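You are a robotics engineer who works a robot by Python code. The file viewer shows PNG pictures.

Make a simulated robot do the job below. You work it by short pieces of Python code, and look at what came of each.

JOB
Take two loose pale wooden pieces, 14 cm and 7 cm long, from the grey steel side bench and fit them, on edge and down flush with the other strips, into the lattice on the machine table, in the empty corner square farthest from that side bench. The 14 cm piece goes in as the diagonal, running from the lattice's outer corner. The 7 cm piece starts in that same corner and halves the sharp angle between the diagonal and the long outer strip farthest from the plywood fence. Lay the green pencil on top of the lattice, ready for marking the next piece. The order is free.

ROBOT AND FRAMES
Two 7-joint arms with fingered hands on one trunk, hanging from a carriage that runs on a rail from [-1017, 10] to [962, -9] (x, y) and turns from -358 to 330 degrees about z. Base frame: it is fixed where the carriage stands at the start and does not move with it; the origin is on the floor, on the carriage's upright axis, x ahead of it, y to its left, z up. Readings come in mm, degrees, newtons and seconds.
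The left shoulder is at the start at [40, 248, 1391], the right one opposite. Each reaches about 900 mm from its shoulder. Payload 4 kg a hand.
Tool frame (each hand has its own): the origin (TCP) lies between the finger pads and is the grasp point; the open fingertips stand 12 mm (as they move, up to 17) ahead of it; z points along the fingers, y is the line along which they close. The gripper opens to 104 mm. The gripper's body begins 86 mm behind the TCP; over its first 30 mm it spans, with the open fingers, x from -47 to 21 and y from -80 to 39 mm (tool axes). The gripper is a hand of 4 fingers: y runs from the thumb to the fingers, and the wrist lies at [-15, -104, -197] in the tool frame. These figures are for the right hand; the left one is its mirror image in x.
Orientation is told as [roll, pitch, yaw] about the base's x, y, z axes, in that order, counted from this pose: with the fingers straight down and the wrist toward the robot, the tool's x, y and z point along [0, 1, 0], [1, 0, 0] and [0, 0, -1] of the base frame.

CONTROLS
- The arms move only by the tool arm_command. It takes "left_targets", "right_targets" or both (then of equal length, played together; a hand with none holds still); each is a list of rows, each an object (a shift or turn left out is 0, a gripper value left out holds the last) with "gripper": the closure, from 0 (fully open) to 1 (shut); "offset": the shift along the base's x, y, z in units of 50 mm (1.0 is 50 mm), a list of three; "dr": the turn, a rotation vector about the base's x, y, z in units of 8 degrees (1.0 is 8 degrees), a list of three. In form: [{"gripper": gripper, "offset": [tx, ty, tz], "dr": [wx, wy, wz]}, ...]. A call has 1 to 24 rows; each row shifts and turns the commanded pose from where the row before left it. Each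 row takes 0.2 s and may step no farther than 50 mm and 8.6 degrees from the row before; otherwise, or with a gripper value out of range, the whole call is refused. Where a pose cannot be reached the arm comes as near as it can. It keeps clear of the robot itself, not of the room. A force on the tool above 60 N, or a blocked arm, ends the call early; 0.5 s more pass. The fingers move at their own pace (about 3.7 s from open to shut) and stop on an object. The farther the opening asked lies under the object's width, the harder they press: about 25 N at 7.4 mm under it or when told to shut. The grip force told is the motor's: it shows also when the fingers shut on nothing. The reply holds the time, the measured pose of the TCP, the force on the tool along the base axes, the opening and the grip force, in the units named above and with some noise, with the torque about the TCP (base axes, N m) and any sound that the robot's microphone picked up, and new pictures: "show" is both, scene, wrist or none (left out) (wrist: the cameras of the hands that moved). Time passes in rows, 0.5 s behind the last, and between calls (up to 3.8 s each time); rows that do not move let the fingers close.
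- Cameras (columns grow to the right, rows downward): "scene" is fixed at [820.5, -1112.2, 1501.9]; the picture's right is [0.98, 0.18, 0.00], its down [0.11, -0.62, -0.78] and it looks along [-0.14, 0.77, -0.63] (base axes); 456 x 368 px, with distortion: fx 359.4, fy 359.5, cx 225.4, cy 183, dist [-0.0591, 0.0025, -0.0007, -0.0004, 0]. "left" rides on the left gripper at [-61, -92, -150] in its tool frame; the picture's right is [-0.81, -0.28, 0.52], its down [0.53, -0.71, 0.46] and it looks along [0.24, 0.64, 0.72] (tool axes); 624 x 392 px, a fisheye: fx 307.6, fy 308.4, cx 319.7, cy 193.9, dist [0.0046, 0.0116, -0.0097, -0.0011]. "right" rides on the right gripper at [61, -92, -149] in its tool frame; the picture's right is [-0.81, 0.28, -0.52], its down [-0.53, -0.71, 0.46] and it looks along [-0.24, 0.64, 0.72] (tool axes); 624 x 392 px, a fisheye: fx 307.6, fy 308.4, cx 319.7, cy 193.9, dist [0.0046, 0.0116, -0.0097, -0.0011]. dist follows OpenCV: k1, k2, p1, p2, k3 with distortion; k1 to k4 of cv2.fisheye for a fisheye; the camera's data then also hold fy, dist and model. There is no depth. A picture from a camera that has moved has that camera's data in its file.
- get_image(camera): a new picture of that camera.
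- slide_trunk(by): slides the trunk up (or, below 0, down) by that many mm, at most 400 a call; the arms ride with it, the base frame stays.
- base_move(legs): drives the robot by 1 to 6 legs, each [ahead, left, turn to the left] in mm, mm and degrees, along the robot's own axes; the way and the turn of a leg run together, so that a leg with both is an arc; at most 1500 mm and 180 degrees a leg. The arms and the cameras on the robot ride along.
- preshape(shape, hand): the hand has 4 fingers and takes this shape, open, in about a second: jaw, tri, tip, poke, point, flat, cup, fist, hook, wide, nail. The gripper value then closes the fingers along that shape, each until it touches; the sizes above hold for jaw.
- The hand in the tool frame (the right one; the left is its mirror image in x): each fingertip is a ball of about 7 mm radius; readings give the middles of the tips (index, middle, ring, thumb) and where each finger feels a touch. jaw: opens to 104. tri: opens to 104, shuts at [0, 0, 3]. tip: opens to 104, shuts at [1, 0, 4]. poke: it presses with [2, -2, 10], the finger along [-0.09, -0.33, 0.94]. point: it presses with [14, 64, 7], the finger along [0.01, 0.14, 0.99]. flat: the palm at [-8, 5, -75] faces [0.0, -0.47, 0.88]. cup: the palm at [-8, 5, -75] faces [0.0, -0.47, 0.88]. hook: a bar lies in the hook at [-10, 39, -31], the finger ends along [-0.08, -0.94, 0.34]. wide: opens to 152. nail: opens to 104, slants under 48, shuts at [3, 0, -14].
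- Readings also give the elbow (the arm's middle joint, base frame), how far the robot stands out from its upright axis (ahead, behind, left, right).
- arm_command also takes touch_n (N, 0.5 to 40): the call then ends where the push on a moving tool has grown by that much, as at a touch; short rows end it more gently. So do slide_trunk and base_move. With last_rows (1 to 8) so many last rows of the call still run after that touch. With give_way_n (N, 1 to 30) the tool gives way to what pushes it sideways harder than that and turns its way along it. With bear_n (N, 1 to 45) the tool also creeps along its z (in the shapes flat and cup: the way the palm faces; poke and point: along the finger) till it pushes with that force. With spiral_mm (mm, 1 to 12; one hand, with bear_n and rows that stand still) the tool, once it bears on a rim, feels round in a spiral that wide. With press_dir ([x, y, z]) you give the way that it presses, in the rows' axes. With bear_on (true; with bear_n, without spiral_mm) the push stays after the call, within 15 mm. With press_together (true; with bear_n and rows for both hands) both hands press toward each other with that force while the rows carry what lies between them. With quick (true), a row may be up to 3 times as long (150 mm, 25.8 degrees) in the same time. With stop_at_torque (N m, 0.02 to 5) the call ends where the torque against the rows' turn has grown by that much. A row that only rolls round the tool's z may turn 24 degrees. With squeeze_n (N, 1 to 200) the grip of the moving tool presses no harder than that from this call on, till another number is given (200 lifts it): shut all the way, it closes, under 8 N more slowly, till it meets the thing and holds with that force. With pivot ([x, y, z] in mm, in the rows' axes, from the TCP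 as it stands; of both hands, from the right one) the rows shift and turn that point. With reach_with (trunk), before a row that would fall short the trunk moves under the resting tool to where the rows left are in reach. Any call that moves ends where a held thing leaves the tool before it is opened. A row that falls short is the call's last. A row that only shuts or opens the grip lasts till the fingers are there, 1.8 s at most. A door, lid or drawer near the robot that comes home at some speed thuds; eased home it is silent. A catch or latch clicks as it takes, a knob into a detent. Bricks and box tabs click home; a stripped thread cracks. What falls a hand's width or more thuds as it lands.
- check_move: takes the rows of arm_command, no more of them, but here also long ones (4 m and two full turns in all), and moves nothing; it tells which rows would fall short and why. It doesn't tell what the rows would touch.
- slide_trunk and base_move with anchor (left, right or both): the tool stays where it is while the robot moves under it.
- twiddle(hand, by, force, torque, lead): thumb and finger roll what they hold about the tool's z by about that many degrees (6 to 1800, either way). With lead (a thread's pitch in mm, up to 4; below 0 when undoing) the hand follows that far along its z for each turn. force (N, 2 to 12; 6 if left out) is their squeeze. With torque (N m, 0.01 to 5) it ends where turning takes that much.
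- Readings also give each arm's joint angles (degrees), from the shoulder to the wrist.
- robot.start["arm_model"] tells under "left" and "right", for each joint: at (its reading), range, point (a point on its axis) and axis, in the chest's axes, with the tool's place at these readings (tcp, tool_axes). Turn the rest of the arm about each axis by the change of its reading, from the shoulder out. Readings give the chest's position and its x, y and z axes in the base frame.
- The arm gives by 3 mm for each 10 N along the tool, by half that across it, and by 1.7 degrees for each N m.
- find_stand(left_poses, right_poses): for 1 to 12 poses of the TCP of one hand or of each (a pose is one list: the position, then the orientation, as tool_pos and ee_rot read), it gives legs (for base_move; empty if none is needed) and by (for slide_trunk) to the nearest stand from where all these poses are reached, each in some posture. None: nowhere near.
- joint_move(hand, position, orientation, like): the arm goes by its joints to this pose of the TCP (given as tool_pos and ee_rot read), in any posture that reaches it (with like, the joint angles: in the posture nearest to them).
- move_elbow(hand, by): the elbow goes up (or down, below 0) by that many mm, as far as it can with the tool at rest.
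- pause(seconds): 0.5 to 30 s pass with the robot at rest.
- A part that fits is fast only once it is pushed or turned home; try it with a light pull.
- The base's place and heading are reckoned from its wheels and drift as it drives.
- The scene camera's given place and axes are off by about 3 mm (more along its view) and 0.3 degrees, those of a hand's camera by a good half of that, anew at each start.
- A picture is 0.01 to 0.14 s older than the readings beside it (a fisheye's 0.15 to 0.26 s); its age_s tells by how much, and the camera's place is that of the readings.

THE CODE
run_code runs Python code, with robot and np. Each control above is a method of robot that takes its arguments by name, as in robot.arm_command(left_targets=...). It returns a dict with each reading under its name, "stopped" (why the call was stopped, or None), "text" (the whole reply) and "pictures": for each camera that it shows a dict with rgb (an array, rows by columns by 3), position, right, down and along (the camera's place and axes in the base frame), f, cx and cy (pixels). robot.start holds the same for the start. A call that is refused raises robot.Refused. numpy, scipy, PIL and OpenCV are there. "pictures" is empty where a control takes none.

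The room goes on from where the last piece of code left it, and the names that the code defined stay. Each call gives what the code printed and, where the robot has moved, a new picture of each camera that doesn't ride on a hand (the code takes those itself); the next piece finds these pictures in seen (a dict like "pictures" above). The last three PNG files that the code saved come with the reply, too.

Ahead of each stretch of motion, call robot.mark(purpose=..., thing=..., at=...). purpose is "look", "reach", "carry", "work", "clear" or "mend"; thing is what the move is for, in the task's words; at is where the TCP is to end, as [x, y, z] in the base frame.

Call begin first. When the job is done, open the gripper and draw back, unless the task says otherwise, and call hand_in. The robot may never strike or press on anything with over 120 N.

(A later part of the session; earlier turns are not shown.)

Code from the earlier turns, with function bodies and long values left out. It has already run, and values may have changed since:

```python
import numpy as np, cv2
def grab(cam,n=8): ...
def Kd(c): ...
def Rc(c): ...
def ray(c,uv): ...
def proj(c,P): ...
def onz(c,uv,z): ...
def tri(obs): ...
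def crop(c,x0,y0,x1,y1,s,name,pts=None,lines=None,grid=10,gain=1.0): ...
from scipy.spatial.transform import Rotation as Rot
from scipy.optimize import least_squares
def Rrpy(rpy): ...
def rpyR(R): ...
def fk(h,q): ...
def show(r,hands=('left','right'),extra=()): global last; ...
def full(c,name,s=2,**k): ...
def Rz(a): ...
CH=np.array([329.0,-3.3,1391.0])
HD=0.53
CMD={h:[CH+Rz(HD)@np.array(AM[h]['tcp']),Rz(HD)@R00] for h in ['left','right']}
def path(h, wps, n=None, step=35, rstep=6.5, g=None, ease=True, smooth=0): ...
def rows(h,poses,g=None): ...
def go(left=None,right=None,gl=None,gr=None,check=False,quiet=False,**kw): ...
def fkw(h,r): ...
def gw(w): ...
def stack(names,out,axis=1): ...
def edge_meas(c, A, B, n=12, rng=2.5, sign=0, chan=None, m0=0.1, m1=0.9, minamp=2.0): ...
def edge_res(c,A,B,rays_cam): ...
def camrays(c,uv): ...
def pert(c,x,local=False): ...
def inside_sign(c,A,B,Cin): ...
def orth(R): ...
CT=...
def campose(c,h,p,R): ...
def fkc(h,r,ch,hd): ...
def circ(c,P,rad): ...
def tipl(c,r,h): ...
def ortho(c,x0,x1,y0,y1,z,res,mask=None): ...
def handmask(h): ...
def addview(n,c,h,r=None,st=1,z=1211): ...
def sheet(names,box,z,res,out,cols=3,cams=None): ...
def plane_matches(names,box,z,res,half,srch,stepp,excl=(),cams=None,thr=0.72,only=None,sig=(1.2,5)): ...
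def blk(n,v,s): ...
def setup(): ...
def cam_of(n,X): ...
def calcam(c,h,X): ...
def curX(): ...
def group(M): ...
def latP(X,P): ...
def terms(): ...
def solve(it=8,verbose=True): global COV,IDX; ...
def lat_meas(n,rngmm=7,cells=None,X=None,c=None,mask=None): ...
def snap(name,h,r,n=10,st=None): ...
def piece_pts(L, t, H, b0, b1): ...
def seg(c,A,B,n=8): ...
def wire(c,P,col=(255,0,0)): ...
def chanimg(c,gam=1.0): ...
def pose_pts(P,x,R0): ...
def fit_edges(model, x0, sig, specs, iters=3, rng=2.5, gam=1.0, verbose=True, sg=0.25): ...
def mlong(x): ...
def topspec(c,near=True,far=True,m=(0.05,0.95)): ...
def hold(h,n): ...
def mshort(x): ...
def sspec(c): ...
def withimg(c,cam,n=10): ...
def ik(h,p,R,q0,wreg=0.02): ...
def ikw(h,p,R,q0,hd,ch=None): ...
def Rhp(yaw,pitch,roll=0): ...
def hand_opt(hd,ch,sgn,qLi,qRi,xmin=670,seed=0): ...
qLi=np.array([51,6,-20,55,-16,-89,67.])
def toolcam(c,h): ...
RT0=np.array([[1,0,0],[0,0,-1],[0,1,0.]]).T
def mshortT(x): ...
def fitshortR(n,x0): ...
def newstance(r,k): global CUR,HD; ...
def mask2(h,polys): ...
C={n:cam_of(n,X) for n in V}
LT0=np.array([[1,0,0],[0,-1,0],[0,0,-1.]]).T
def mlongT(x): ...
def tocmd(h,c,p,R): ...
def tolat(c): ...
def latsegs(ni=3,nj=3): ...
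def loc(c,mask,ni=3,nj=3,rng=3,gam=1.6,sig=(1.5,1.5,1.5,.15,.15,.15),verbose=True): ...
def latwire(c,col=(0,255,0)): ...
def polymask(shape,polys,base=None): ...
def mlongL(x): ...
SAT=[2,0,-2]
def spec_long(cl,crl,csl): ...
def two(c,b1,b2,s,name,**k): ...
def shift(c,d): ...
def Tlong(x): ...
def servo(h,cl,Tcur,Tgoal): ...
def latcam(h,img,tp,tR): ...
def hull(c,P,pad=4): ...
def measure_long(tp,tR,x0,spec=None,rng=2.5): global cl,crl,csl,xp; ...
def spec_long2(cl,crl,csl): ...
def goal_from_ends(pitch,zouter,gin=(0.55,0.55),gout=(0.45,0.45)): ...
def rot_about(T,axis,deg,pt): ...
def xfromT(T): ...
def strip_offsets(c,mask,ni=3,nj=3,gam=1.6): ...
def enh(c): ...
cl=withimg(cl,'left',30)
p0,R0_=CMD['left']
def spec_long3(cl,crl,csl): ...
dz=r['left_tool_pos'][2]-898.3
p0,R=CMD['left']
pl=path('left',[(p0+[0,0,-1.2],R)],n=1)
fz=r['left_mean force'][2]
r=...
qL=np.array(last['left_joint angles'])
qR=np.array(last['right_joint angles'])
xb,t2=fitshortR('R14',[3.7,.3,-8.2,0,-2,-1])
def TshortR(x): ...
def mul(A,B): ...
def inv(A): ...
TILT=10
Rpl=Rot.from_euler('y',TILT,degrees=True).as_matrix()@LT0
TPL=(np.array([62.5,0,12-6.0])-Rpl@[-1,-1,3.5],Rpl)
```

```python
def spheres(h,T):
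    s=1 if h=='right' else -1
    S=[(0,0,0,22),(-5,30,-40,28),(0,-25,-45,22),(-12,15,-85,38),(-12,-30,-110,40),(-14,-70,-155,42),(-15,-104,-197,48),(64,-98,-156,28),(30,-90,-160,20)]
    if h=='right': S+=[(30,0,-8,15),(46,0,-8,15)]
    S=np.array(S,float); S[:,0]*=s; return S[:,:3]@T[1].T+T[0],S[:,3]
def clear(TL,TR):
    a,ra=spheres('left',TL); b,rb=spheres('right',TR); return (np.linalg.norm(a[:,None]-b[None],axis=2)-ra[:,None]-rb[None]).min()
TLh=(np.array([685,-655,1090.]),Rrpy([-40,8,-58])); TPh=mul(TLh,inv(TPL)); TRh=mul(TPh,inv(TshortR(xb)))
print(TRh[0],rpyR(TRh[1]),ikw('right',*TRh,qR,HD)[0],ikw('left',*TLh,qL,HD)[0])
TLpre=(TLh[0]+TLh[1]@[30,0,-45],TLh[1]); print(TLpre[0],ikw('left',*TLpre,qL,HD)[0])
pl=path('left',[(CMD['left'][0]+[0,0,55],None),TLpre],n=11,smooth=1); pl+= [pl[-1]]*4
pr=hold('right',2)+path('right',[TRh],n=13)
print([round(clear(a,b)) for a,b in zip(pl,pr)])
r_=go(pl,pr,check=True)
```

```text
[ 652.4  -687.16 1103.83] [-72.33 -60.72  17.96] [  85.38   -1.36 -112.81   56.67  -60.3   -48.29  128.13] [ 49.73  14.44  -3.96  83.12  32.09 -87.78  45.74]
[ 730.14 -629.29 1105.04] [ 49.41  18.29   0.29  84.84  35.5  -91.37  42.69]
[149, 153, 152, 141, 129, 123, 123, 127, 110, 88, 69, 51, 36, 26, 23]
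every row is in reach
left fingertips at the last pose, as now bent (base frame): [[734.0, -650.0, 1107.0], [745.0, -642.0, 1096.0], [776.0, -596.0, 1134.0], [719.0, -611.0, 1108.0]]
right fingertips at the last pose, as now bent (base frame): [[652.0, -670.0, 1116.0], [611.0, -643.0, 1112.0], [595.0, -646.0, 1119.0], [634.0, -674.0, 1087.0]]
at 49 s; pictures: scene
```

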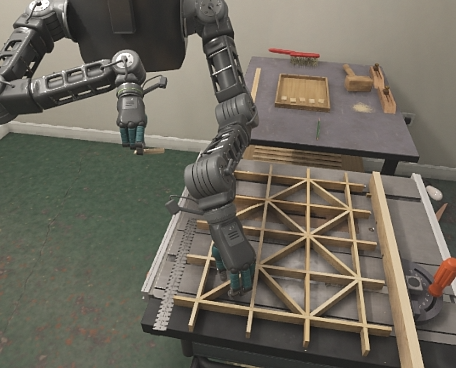

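```python
robot.mark(purpose='reach',thing='7 cm wooden piece (hand-over from the right hand)',at=[685,-655,1090])
r=go(pl,pr)
r=robot.preshape(shape='tip',hand='left'); show(r); r15=r
cL=snap('L15','left',r); cR=snap('R15','right',r); cs=withimg(C['S0'],'scene')
Pw=mshortT(xb)@cR['tR'].T+cR['tp']
full(cL,'a.png',lines=wire(cL,Pw)+tipl(cL,r,'left'));full(cR,'b.png',lines=wire(cR,Pw)+[circ(cR,cL['tp']+cL['tR']@np.array(t),7) for t in r['left_fingertips']])
crop(cs,80,70,280,220,6,'c.png',lines=wire(cs,Pw),grid=20)
```

```text
t 52.5 stopped: None
left pos [731.8, -627.9, 1107.8] rot [-39.8, 8.0, -58.2] F [-0.4, -0.5, -0.2] T [0.0, 0.0, 0.01] w 25.8 g 0.1
   tips [[-8.0, 19.7, 4.0], [7.6, 20.4, 3.7], [24.9, -7.1, -54.8], [0.1, -21.8, 2.9]] q [49.7, 17.4, 1.4, 84.9, 34.4, -92.3, 41.7] elb [724.9, -224.8, 1035.0]
right pos [649.2, -683.5, 1101.1] rot [-71.7, -60.3, 17.2] F [0.3, -0.5, 0.0] T [0.02, -0.02, -0.01] w 18.2 g 5.1
   tips [[3.4, 15.3, -13.4], [-7.4, -2.7, -56.9], [-25.2, -4.6, -63.5], [2.4, -18.1, -14.4]] q [77.4, 2.1, -98.4, 58.8, -70.7, -41.5, 121.8] elb [174.3, -399.9, 1134.8]
right_touch [[0.8, 11.3, -11.1], None, None, [1.4, -12.5, -12.7]]
left joints allow a turn about the tool's z of [110.0, -90.0]
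right joints allow a turn about the tool's z of [110.0, -100.0]
base [329.6, -2.4, -79.1] chest [330.5, -3.3, 1210.1]
left cmd [ 730.14 -629.29 1105.04] [-40.   8. -58.] fk [ 731.47 -628.13 1107.83] [-39.8    7.88 -58.1 ]
right cmd [ 652.4  -687.16 1103.83] [-72.33 -60.72  17.96] fk [ 647.28 -684.91 1100.28] [-71.69 -60.29  17.04]
t 53.4 stopped: None
left pos [731.9, -627.8, 1107.9] rot [-39.8, 8.0, -58.2] F [0.8, -0.1, -0.1] T [-0.01, 0.0, -0.03] w 103.5 g 0.1
   tips [[-1.3, 58.1, 3.2], [9.0, -2.8, -44.3], [24.9, -7.1, -54.8], [0.0, -58.8, 1.5]] q [49.7, 17.4, 1.4, 84.9, 34.4, -92.3, 41.7] elb [724.9, -224.8, 1035.0]
right pos [649.0, -683.4, 1101.4] rot [-71.6, -60.2, 17.0] F [-0.1, 0.0, 0.9] T [-0.02, -0.02, 0.0] w 18.2 g 5.3
   tips [[3.4, 15.3, -13.4], [-7.4, -2.7, -56.9], [-25.2, -4.6, -63.5], [2.4, -18.1, -14.4]] q [77.4, 2.1, -98.3, 59.0, -70.5, -41.5, 121.6] elb [173.0, -398.5, 1137.6]
right_touch [[1.1, 11.4, -11.1], None, None, [2.2, -12.4, -12.1]]
base [329.6, -2.4, -79.1] chest [330.5, -3.2, 1210.1]
at 53 s; pictures: scene, a.png, b.png, c.png
```

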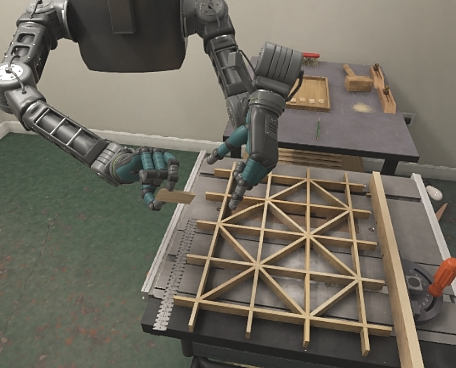

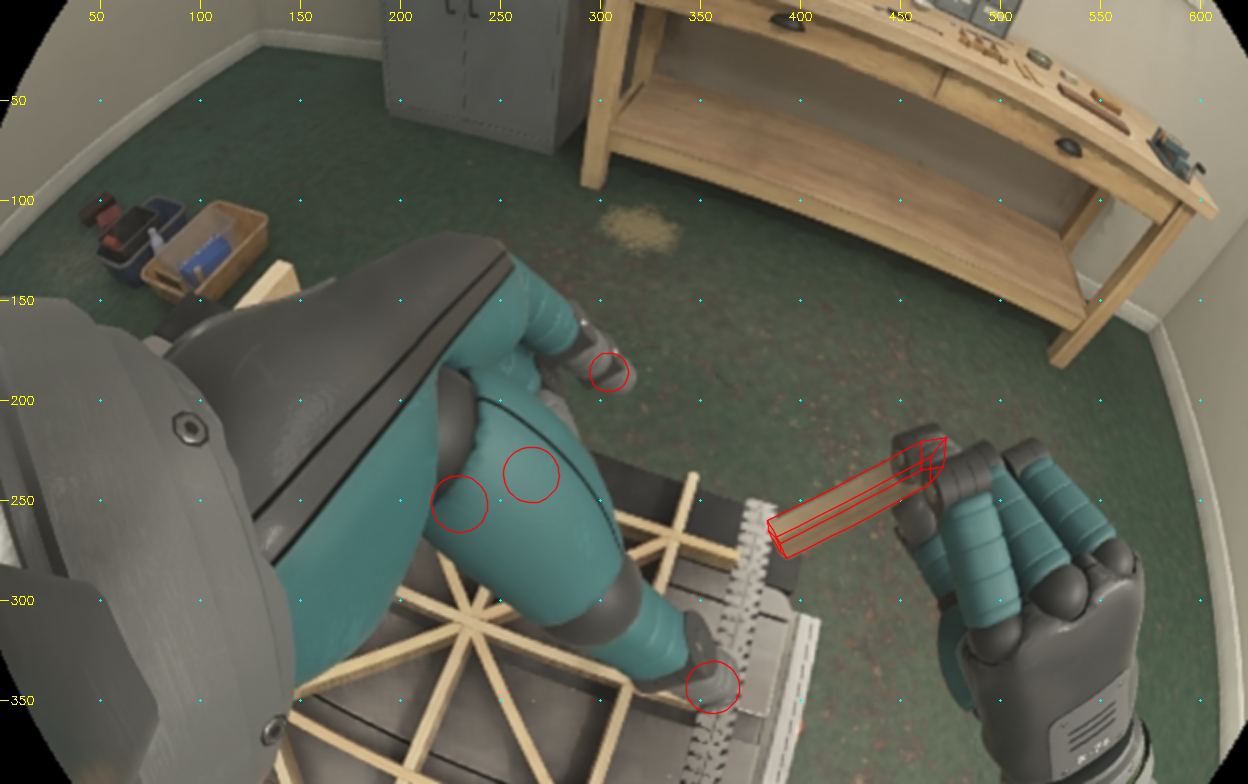

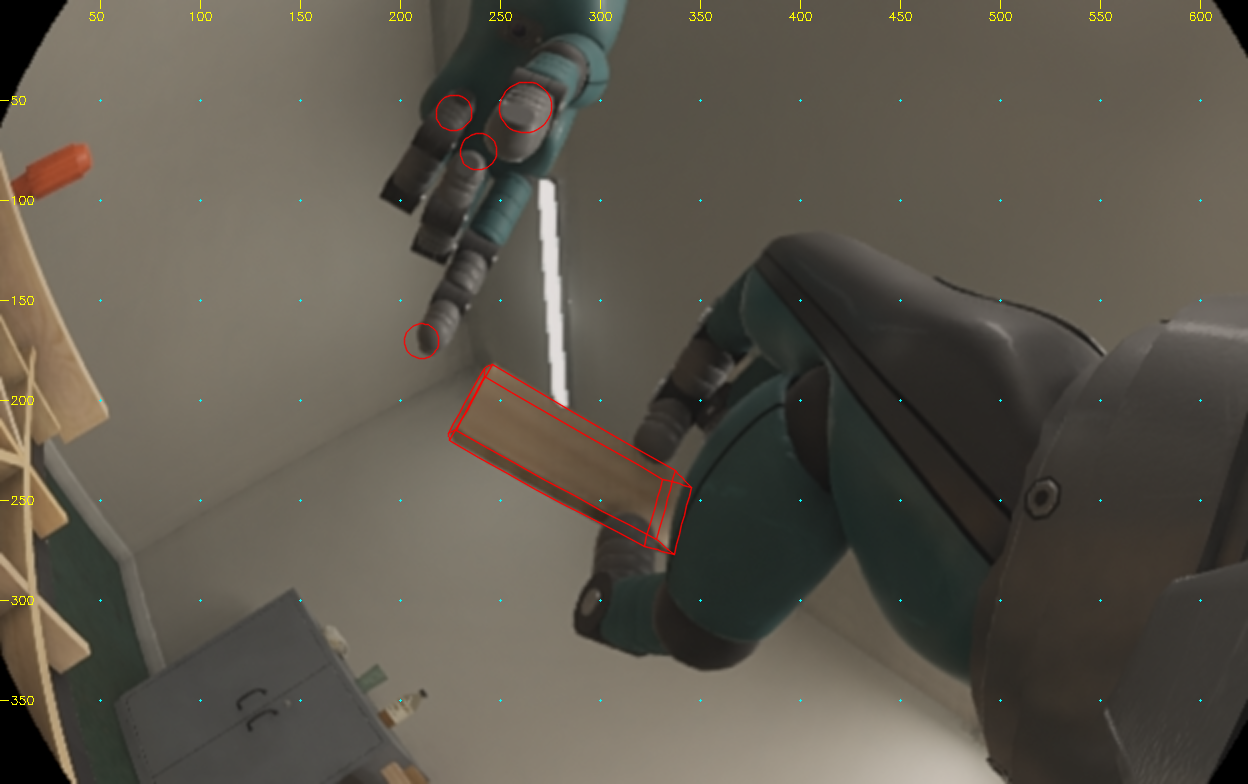

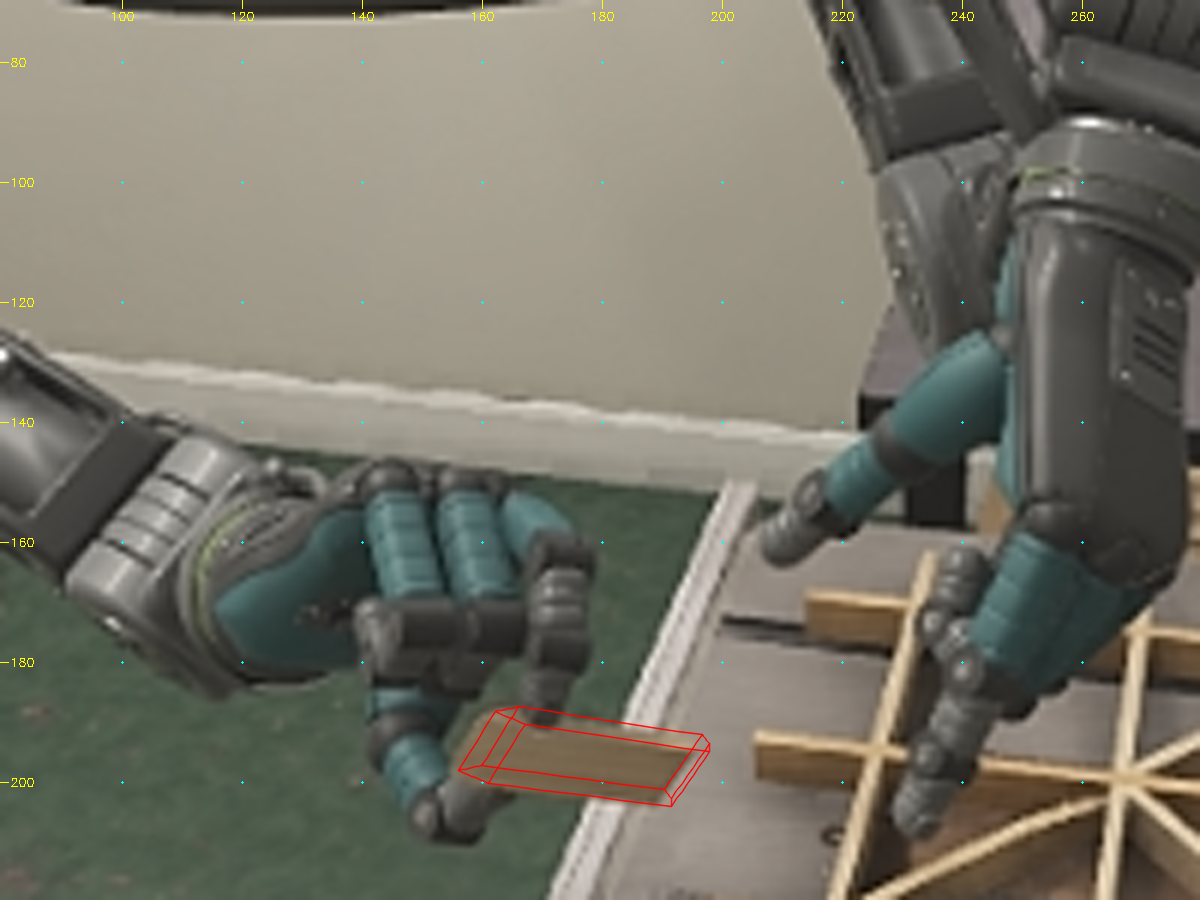

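```python
for n,a,b in [('ring PIP',(512,226),(148,174)),('mid PIP',(489,228),(161,174)),('idx PIP',(480,238),(173,162))]:
    P_,e=tri([(cL,a),(cs,b)]); print(n,(P_-cR['tp'])@cR['tR'],e)
PS=piece_pts(72.3,7,23.9,8.45,1.35)-[0,0,11.95]
def ptsT(T): return PS@T[1].T+T[0]
def dT(T,x): return T[0]+T[1]@(np.array(x[:3])+[50,0,0]-Rot.from_rotvec(np.radians(x[3:6])).as_matrix()@[50,0,0]),T[1]@Rot.from_rotvec(np.radians(x[3:6])).as_matrix()
TP=mul((cR['tp'],cR['tR']),TshortR(xb))
RG=[2,-1.5,0]
sp=[(cL,11,10,7,.4,.95,10),(cL,1,2,7,.35,.95,10,RG),(cL,7,8,10,.4,.95,10),(cL,2,8,1,.2,.8,4,SAT)]
x,M=fit_edges(lambda x:ptsT(dT(TP,x)),[0]*6,[2,2,2,.7,.7,.7],sp,gam=1.6)
TP=dT(TP,x)
crop(cL,370,200,490,290,10,'a.png',lines=wire(cL,ptsT(TP)),gain=1.3)
TLg=mul(TP,TPL); print(TLg[0],rpyR(TLg[1]))
p,R=tocmd('left',cL,TLg[0]+TLg[1]@[1,0,-7],TLg[1])
pl=path('left',[(p+R@[6,0,-18],R),(p,R)],n=13,smooth=2)
r_=go(pl,check=True)
```

```text
ring PIP [-37.15  18.05 -32.92] [array([2.12, 0.06]), array([0.73, 0.58])]
mid PIP [-18.54  26.24 -27.96] [array([1.54, 0.08]), array([0.52, 0.36])]
idx PIP [ -2.04  47.24 -38.1 ] [array([1.82, 0.12]), array([0.54, 0.36])]
fit [ 1.1   1.08  0.73 -1.03  0.2  -0.09] 
 +- [0.14 0.65 1.61 0.31 0.62 0.32]
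[(11, 10, 10, -0.0), (1, 2, 10, 0.01), (7, 8, 10, -0.09), (2, 8, 4, 0.03)]
[ 685.43 -649.19 1087.52] [-40.31   7.58 -57.52]
every row is in reach
left fingertips at the last pose, as now bent (base frame): [[715.0, -696.0, 1082.0], [717.0, -628.0, 1120.0], [731.0, -614.0, 1118.0], [654.0, -598.0, 1098.0]]
at 53 s; pictures: scene, a.png
```

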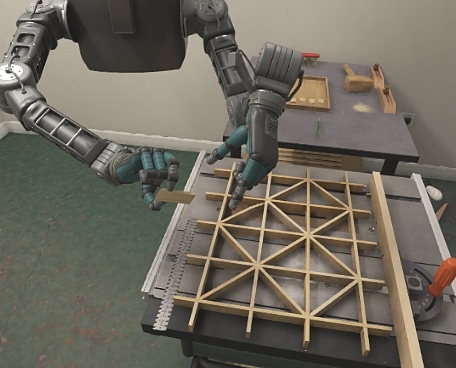

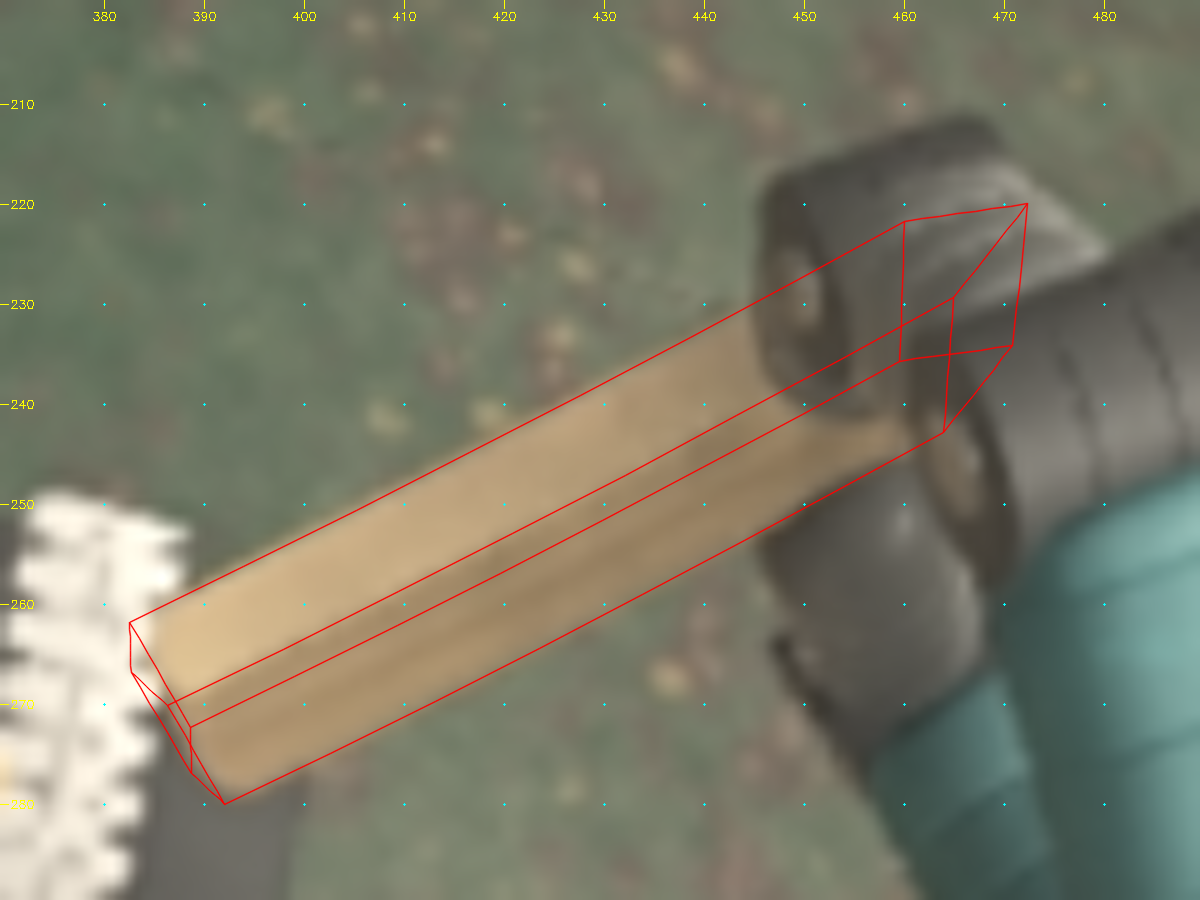

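```python
r=go(pl+[pl[-1]],gl=gw(24)); r16=r
cL=snap('L16','left',r); cR=withimg(cR,'right'); cs=withimg(C['S0'],'scene')
def tipsw(c,T,r,h='left'): return [circ(c,T['tp']+T['tR']@np.array(r[h+'_fingertips'][i]),7) for i in (0,3)]
Pw=ptsT(TP)
crop(cL,280,170,440,310,7,'a.png',lines=wire(cL,Pw)+tipsw(cL,cL,r),gain=1.3)
crop(cR,200,110,370,290,6,'b.png',lines=wire(cR,Pw)+tipsw(cR,cL,r),gain=1.5)
crop(cs,140,140,240,220,12,'c.png',lines=wire(cs,Pw)+tipsw(cs,cL,r))
print([ (cL['tp']+cL['tR']@np.array(r['left_fingertips'][i])-TP[0])@TP[1] for i in (0,3)])
```

```text
t 56.4 stopped: None
left pos [688.2, -646.3, 1091.3] rot [-40.4, 7.7, -57.6] F [-0.4, -0.1, -0.2] T [0.04, -0.01, 0.02] w 23.5 g 0.1
   tips [[-0.1, 18.8, 4.0], [7.8, -4.0, -47.0], [24.9, -7.1, -54.8], [0.1, -20.3, 3.8]] q [48.2, 13.5, -1.8, 85.6, 30.9, -88.9, 45.2] elb [706.9, -230.4, 1023.8]
right_touch [[1.1, 11.3, -10.7], None, None, [1.6, -13.2, -11.8]]
left joints allow a turn about the tool's z of [110.0, -90.0]
base [329.6, -2.4, -79.1] chest [330.5, -3.2, 1210.1]
left cmd [ 684.85 -647.8  1089.43] [-40.52   7.68 -57.79] fk [ 687.18 -647.08 1091.03] [-40.52   7.65 -57.68]
[array([ 66.59, -21.1 ,  11.48]), array([66.67, 18.  , 11.62])]
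at 56 s; pictures: scene, a.png, b.png, c.png
```

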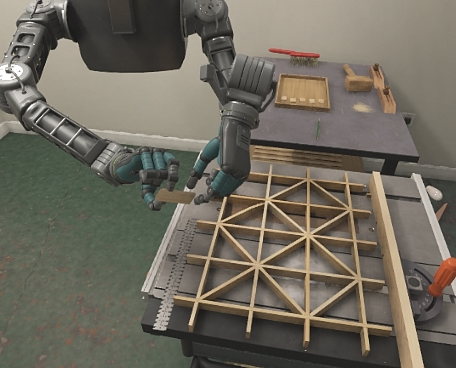

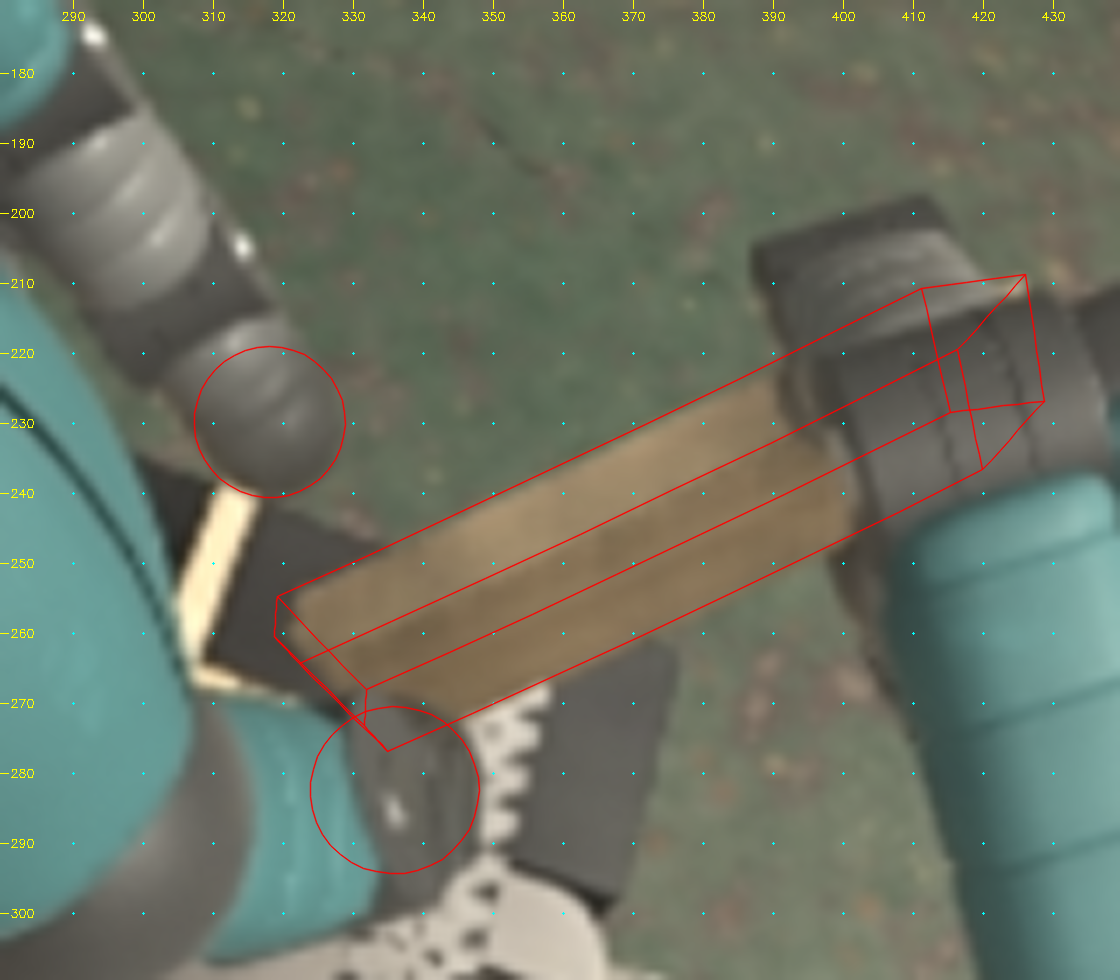

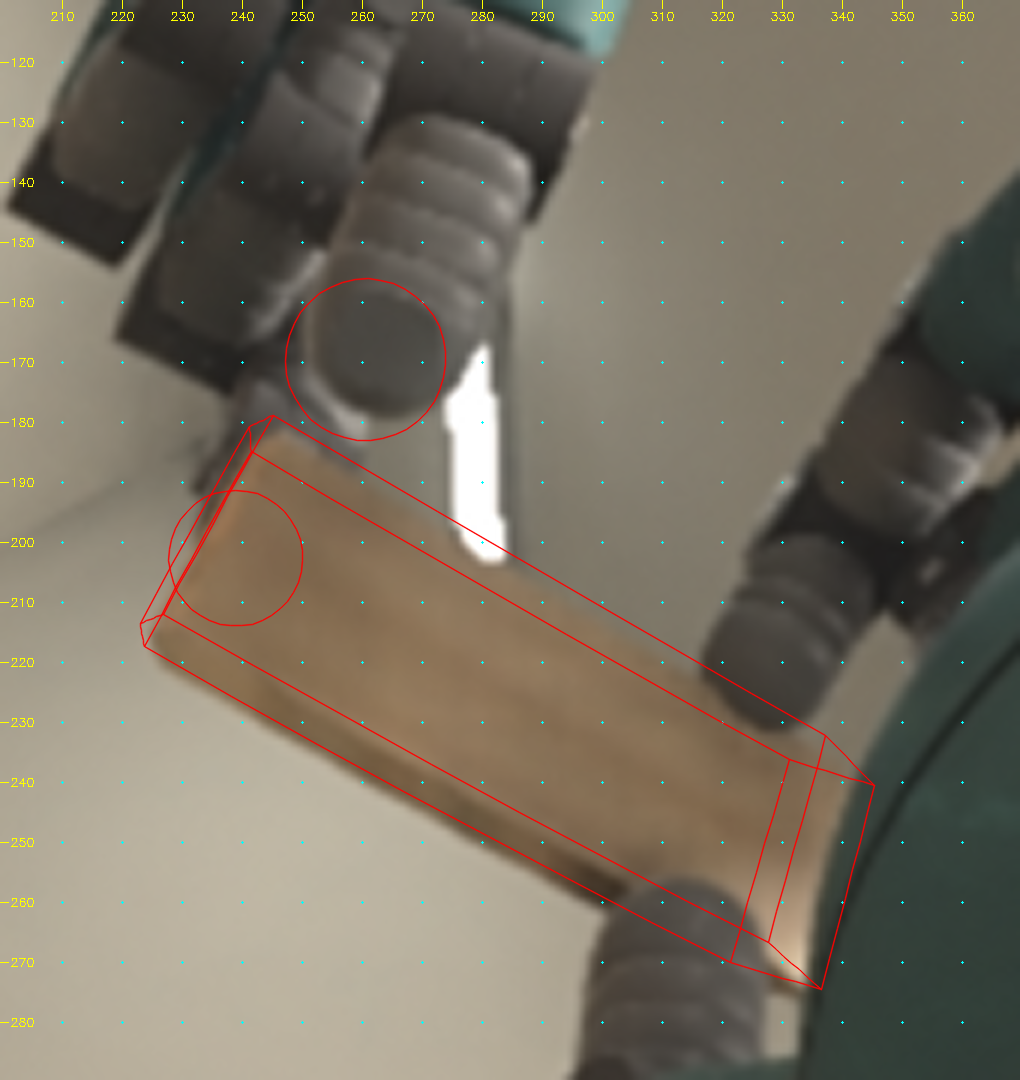

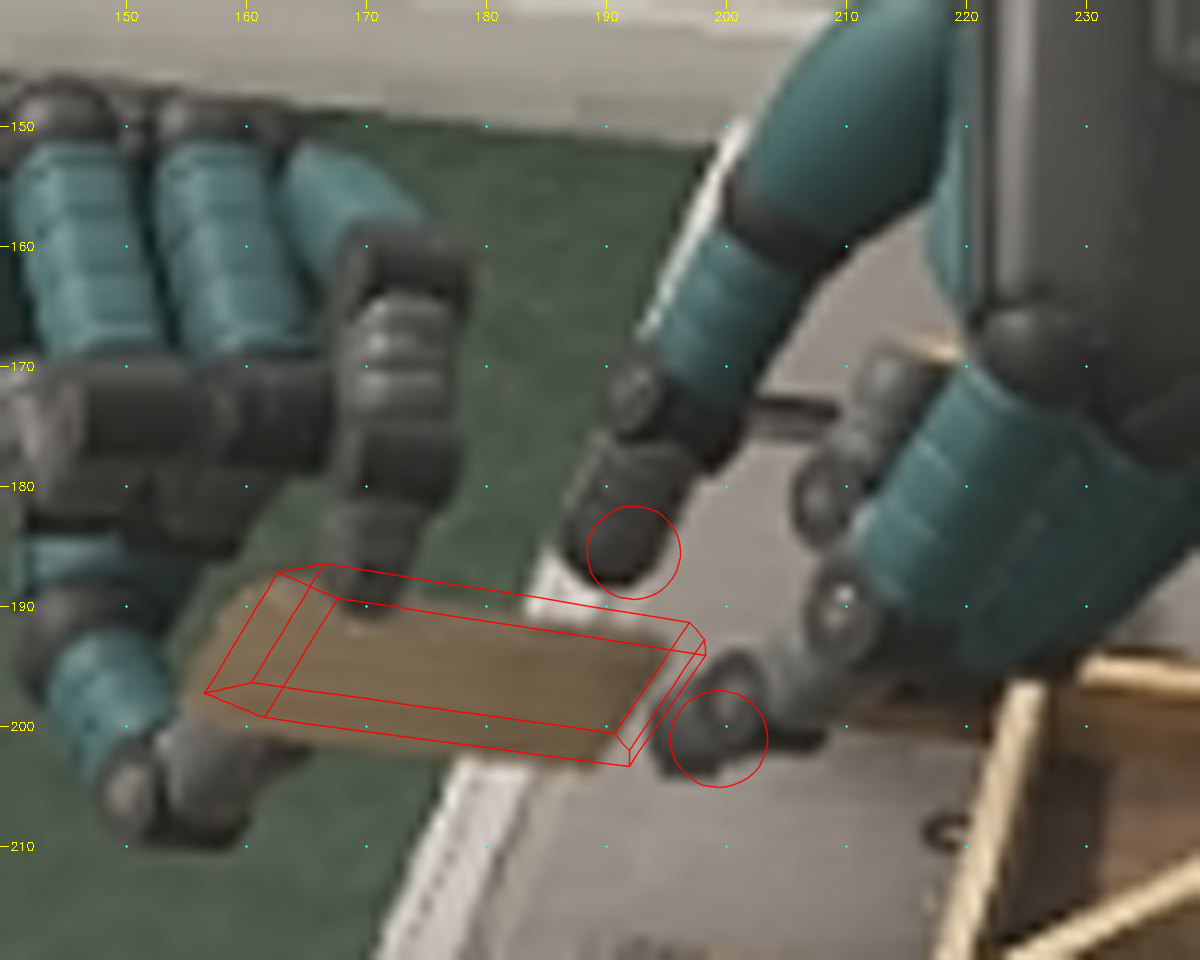

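```python
xb,t2=fitshortR('R15',[3.7,.3,-8.2,0,-2,-1])
TPr=mul((cR['tp'],cR['tR']),TshortR(xb))
sp=[(cL,11,10,7,.3,.95,12),(cL,1,2,7,.2,.6,8,RG),(cL,7,8,10,.3,.95,12),(cL,2,8,1,.4,.9,4,RG),(cL,9,10,7,.3,.7,3,RG)]
x,M=fit_edges(lambda x:ptsT(dT(TPr,x)),[0]*6,[2,2,2,.7,.7,.7],sp,gam=1.6,rng=3.5)
def rel_fit(M,thumb_uv,r):
    th=cL['tp']+cL['tR']@np.array(r['left_fingertips'][3])
    def f(x):
        T=dT(TPr,x); Q=ptsT(T); thp=(th-T[0])@T[1]
        return np.r_[np.concatenate([edge_res(c,Q[i],Q[j],v) for c,i,j,v,_ in M])/0.3,(proj(cR,TPr[0]+TPr[1]@thp)-thumb_uv)/1.5,x/np.array([3,3,3,.7,.7,.7])]
    s=least_squares(f,np.zeros(6),loss='soft_l1'); print(s.x,s.fun[-8:-6]*1.5); return dT(TPr,s.x)
TP=rel_fit(M,[265.5,164.5],r16)
tp_=[(cL['tp']+cL['tR']@np.array(r16['left_fingertips'][i])-TP[0])@TP[1] for i in (0,3)]; print(tp_)
print('rel rot',np.degrees(Rot.from_matrix(TP[1].T@cL['tR']@LT0.T).as_rotvec()))
crop(cL,280,170,440,310,7,'a.png',lines=wire(cL,ptsT(TP))+tipsw(cL,cL,r16),gain=1.3)
```

```text
fit [  4.88  -3.44 -13.61   3.63  -0.59  -1.62] 
 +- [0.09 0.8  1.22 0.63 1.18 0.78]
[(1, 2, 12, 0.04), (7, 8, 10, 0.04), (2, 8, 4, -0.0), (5, 4, 8, -0.2)]
fit [ 0.32  0.75 -0.04  0.26 -0.4  -0.51] 
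 +- [0.45 0.95 1.66 0.51 0.78 0.62]
[(1, 2, 2, -0.07), (7, 8, 8, 0.03), (2, 8, 2, -0.01)]
[ 1.03 -1.12 -3.39  0.65 -0.28 -0.5 ] [-0.14  0.63]
[array([ 65.08, -22.91,  20.9 ]), array([65.55, 16.05, 17.6 ])]
rel rot [-5.03 10.69 -0.81]
at 56 s; pictures: a.png
```

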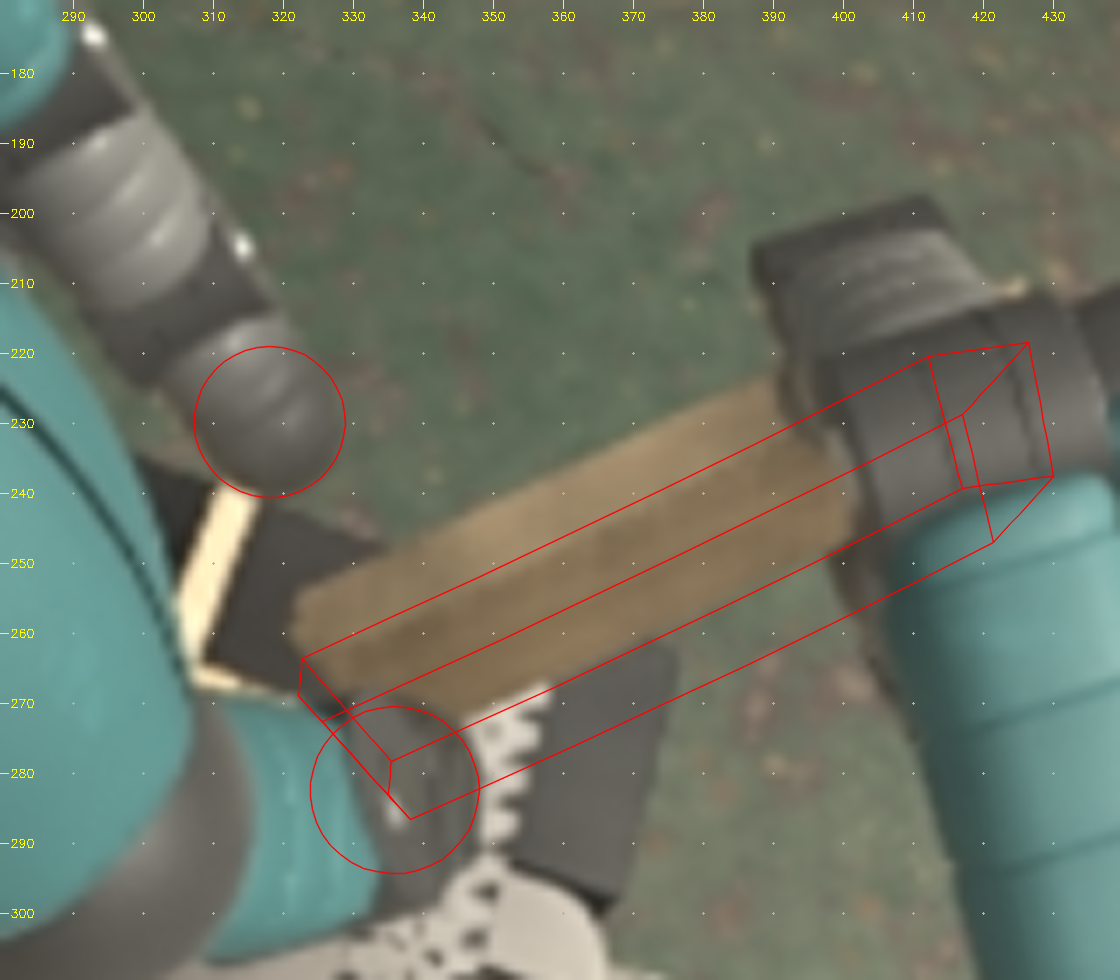

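```python
t=toolcam('R15','right')
sp=[(t,1,2,8,.3,.95,12),(t,7,8,1,.3,.95,12,SAT),(t,3,9,1,.2,.8,6,SAT),(t,5,4,1,.35,.95,10,RG)]
xb=fit_edges(mshortT,[3.7,.3,-8.2,0,-2,-1.1],[1,.3,.3,.5,.5,.5],sp,gam=1.0)[0]
TPr=mul((cR['tp'],cR['tR']),TshortR(xb))
sp=[(cL,11,10,7,.3,.95,12),(cL,1,2,7,.2,.6,8,RG),(cL,7,8,10,.3,.95,12),(cL,2,8,1,.4,.9,4,RG),(cL,9,10,7,.3,.7,3,RG)]
x,M=fit_edges(lambda x:ptsT(dT(TPr,x)),[0]*6,[2,2,2,.7,.7,.7],sp,gam=1.6,rng=3.5)
TP=rel_fit(M,[265.5,164.5],r16)
tp_=[(cL['tp']+cL['tR']@np.array(r16['left_fingertips'][i])-TP[0])@TP[1] for i in (0,3)]; print(tp_)
print('rel rot',np.degrees(Rot.from_matrix(TP[1].T@cL['tR']@LT0.T).as_rotvec()))
crop(cL,280,170,440,310,7,'a.png',lines=wire(cL,ptsT(TP))+tipsw(cL,cL,r16),gain=1.3)
crop(cR,200,110,370,290,6,'b.png',lines=wire(cR,ptsT(TPr))+[circ(cR,TPr[0]+TPr[1]@t_,7) for t_ in tp_],gain=1.5)
```

```text
fit [ 3.31  0.3  -8.23 -0.12 -1.44 -1.15] 
 +- [0.07 0.17 0.25 0.3  0.54 0.33]
[(1, 2, 12, -0.01), (7, 8, 12, -0.03), (3, 9, 6, -0.01)]
fit [ 0.38  0.6  -2.98  0.    0.08  0.48] 
 +- [0.32 0.66 1.26 0.33 0.65 0.4 ]
[(11, 10, 12, -0.04), (1, 2, 7, 0.02), (7, 8, 12, 0.06), (2, 8, 2, -0.63), (9, 10, 3, 0.25)]
[ 0.69 -0.1  -4.31  0.21  0.26  0.36] [-0.89  0.02]
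[array([ 66.96, -19.28,  16.08]), array([67.42, 19.81, 15.62])]
rel rot [-0.87 10.69 -0.41]
at 56 s; pictures: a.png, b.png
```

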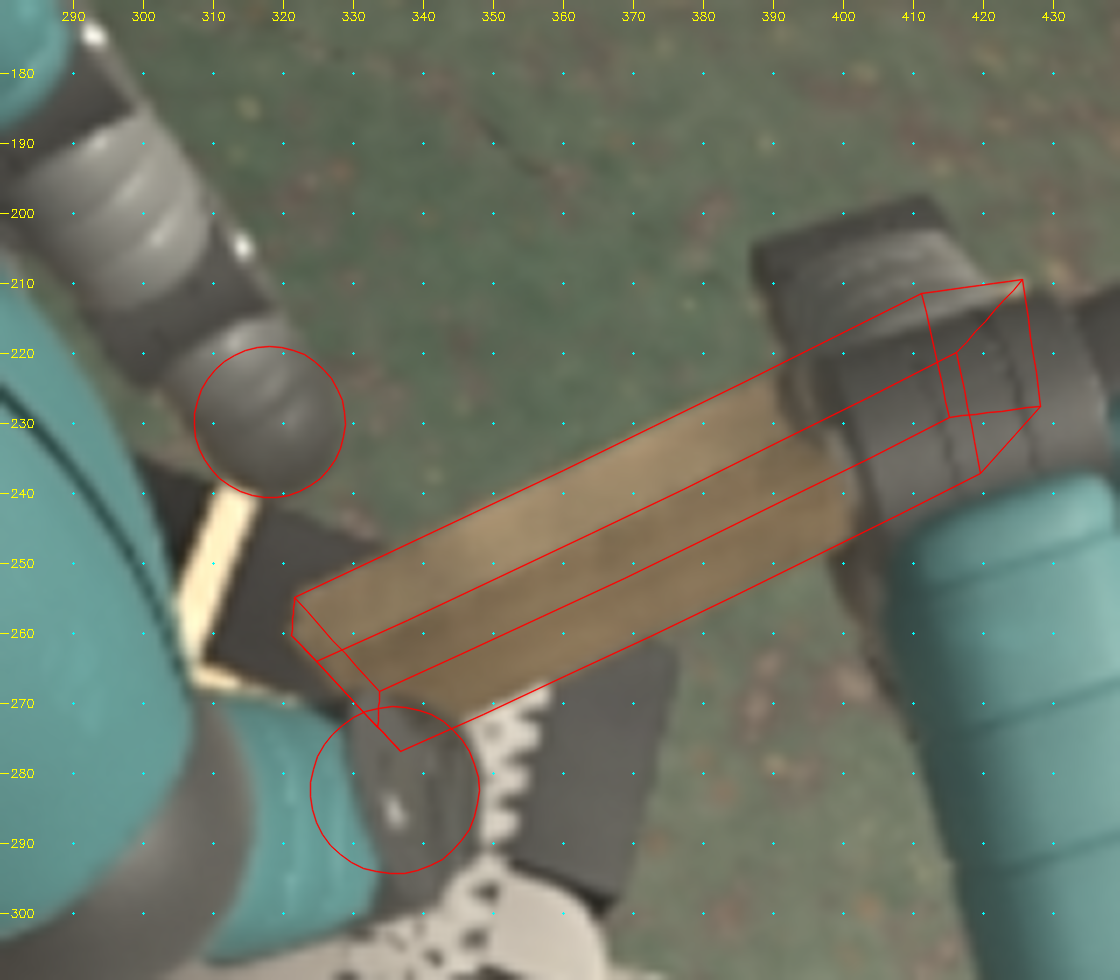

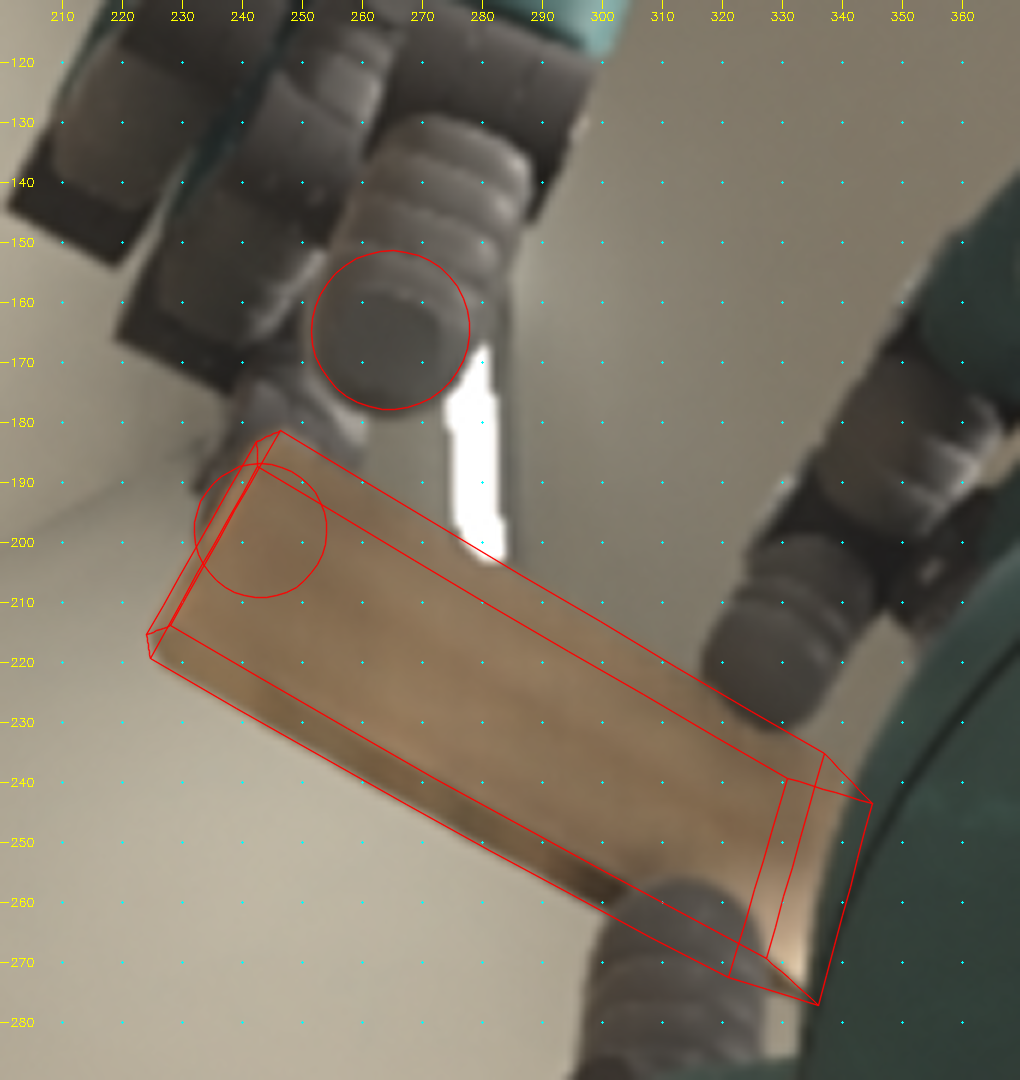

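```python
d=TP[1]@np.array([-5.0,-0.3,-10.2]); dR=Rot.from_rotvec(TP[1]@np.radians([0.8,0,0.4])).as_matrix()
pl=path('left',[(CMD['left'][0]+d,dR@CMD['left'][1])],n=3)
r=go(pl+[pl[-1]],gl=gw(16)); r17=r
cL=snap('L17','left',r); cR=withimg(cR,'right')
sp=[(cL,11,10,7,.3,.75,12),(cL,1,2,7,.2,.55,8,RG),(cL,7,8,10,.3,.8,12)]
x,M=fit_edges(lambda x:ptsT(dT(TP,x)),[0]*6,[.7,.7,.7,.3,.3,.3],sp,gam=1.6,rng=3.5); TP=dT(TP,x)
tp_=[(cL['tp']+cL['tR']@np.array(r['left_fingertips'][i])-TP[0])@TP[1] for i in (0,3)]; print(tp_)
crop(cL,280,170,440,310,7,'a.png',lines=wire(cL,ptsT(TP))+tipsw(cL,cL,r),gain=1.3)
crop(cR,200,110,370,290,6,'b.png',lines=wire(cR,ptsT(TPr))+[circ(cR,TPr[0]+TPr[1]@t_,7) for t_ in tp_],gain=1.5)
```

```text
t 57.7 stopped: None
left pos [678.4, -650.9, 1085.3] rot [-40.6, 8.6, -57.7] F [0.4, -0.7, 0.6] T [-0.03, 0.05, 0.0] w 14.0 g 0.0
   tips [[-1.0, 11.1, 2.6], [9.1, -4.6, -48.3], [25.5, -7.3, -57.8], [0.5, -11.6, 1.3]] q [48.4, 12.6, -2.5, 84.6, 30.4, -88.6, 45.9] elb [697.3, -233.5, 1022.7]
right_touch [[0.6, 10.2, -10.5], None, None, [1.4, -13.1, -12.3]]
left joints allow a turn about the tool's z of [110.0, -90.0]
base [329.6, -2.4, -79.1] chest [330.5, -3.2, 1210.1]
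left cmd [ 676.56 -652.31 1083.1 ] [-40.53   8.57 -57.84] fk [ 677.67 -651.75 1085.39] [-40.58   8.58 -57.75]
fit [-0.01 -0.31  1.3   0.21 -0.16 -1.04] 
 +- [0.7  0.5  0.88 0.27 0.36 0.35]
[(11, 10, 12, 0.07), (1, 2, 4, -0.13), (7, 8, 12, -0.02)]
[array([ 60.39, -10.74,   5.81]), array([61.67, 12.  ,  6.69])]
at 58 s; pictures: scene, a.png, b.png
```

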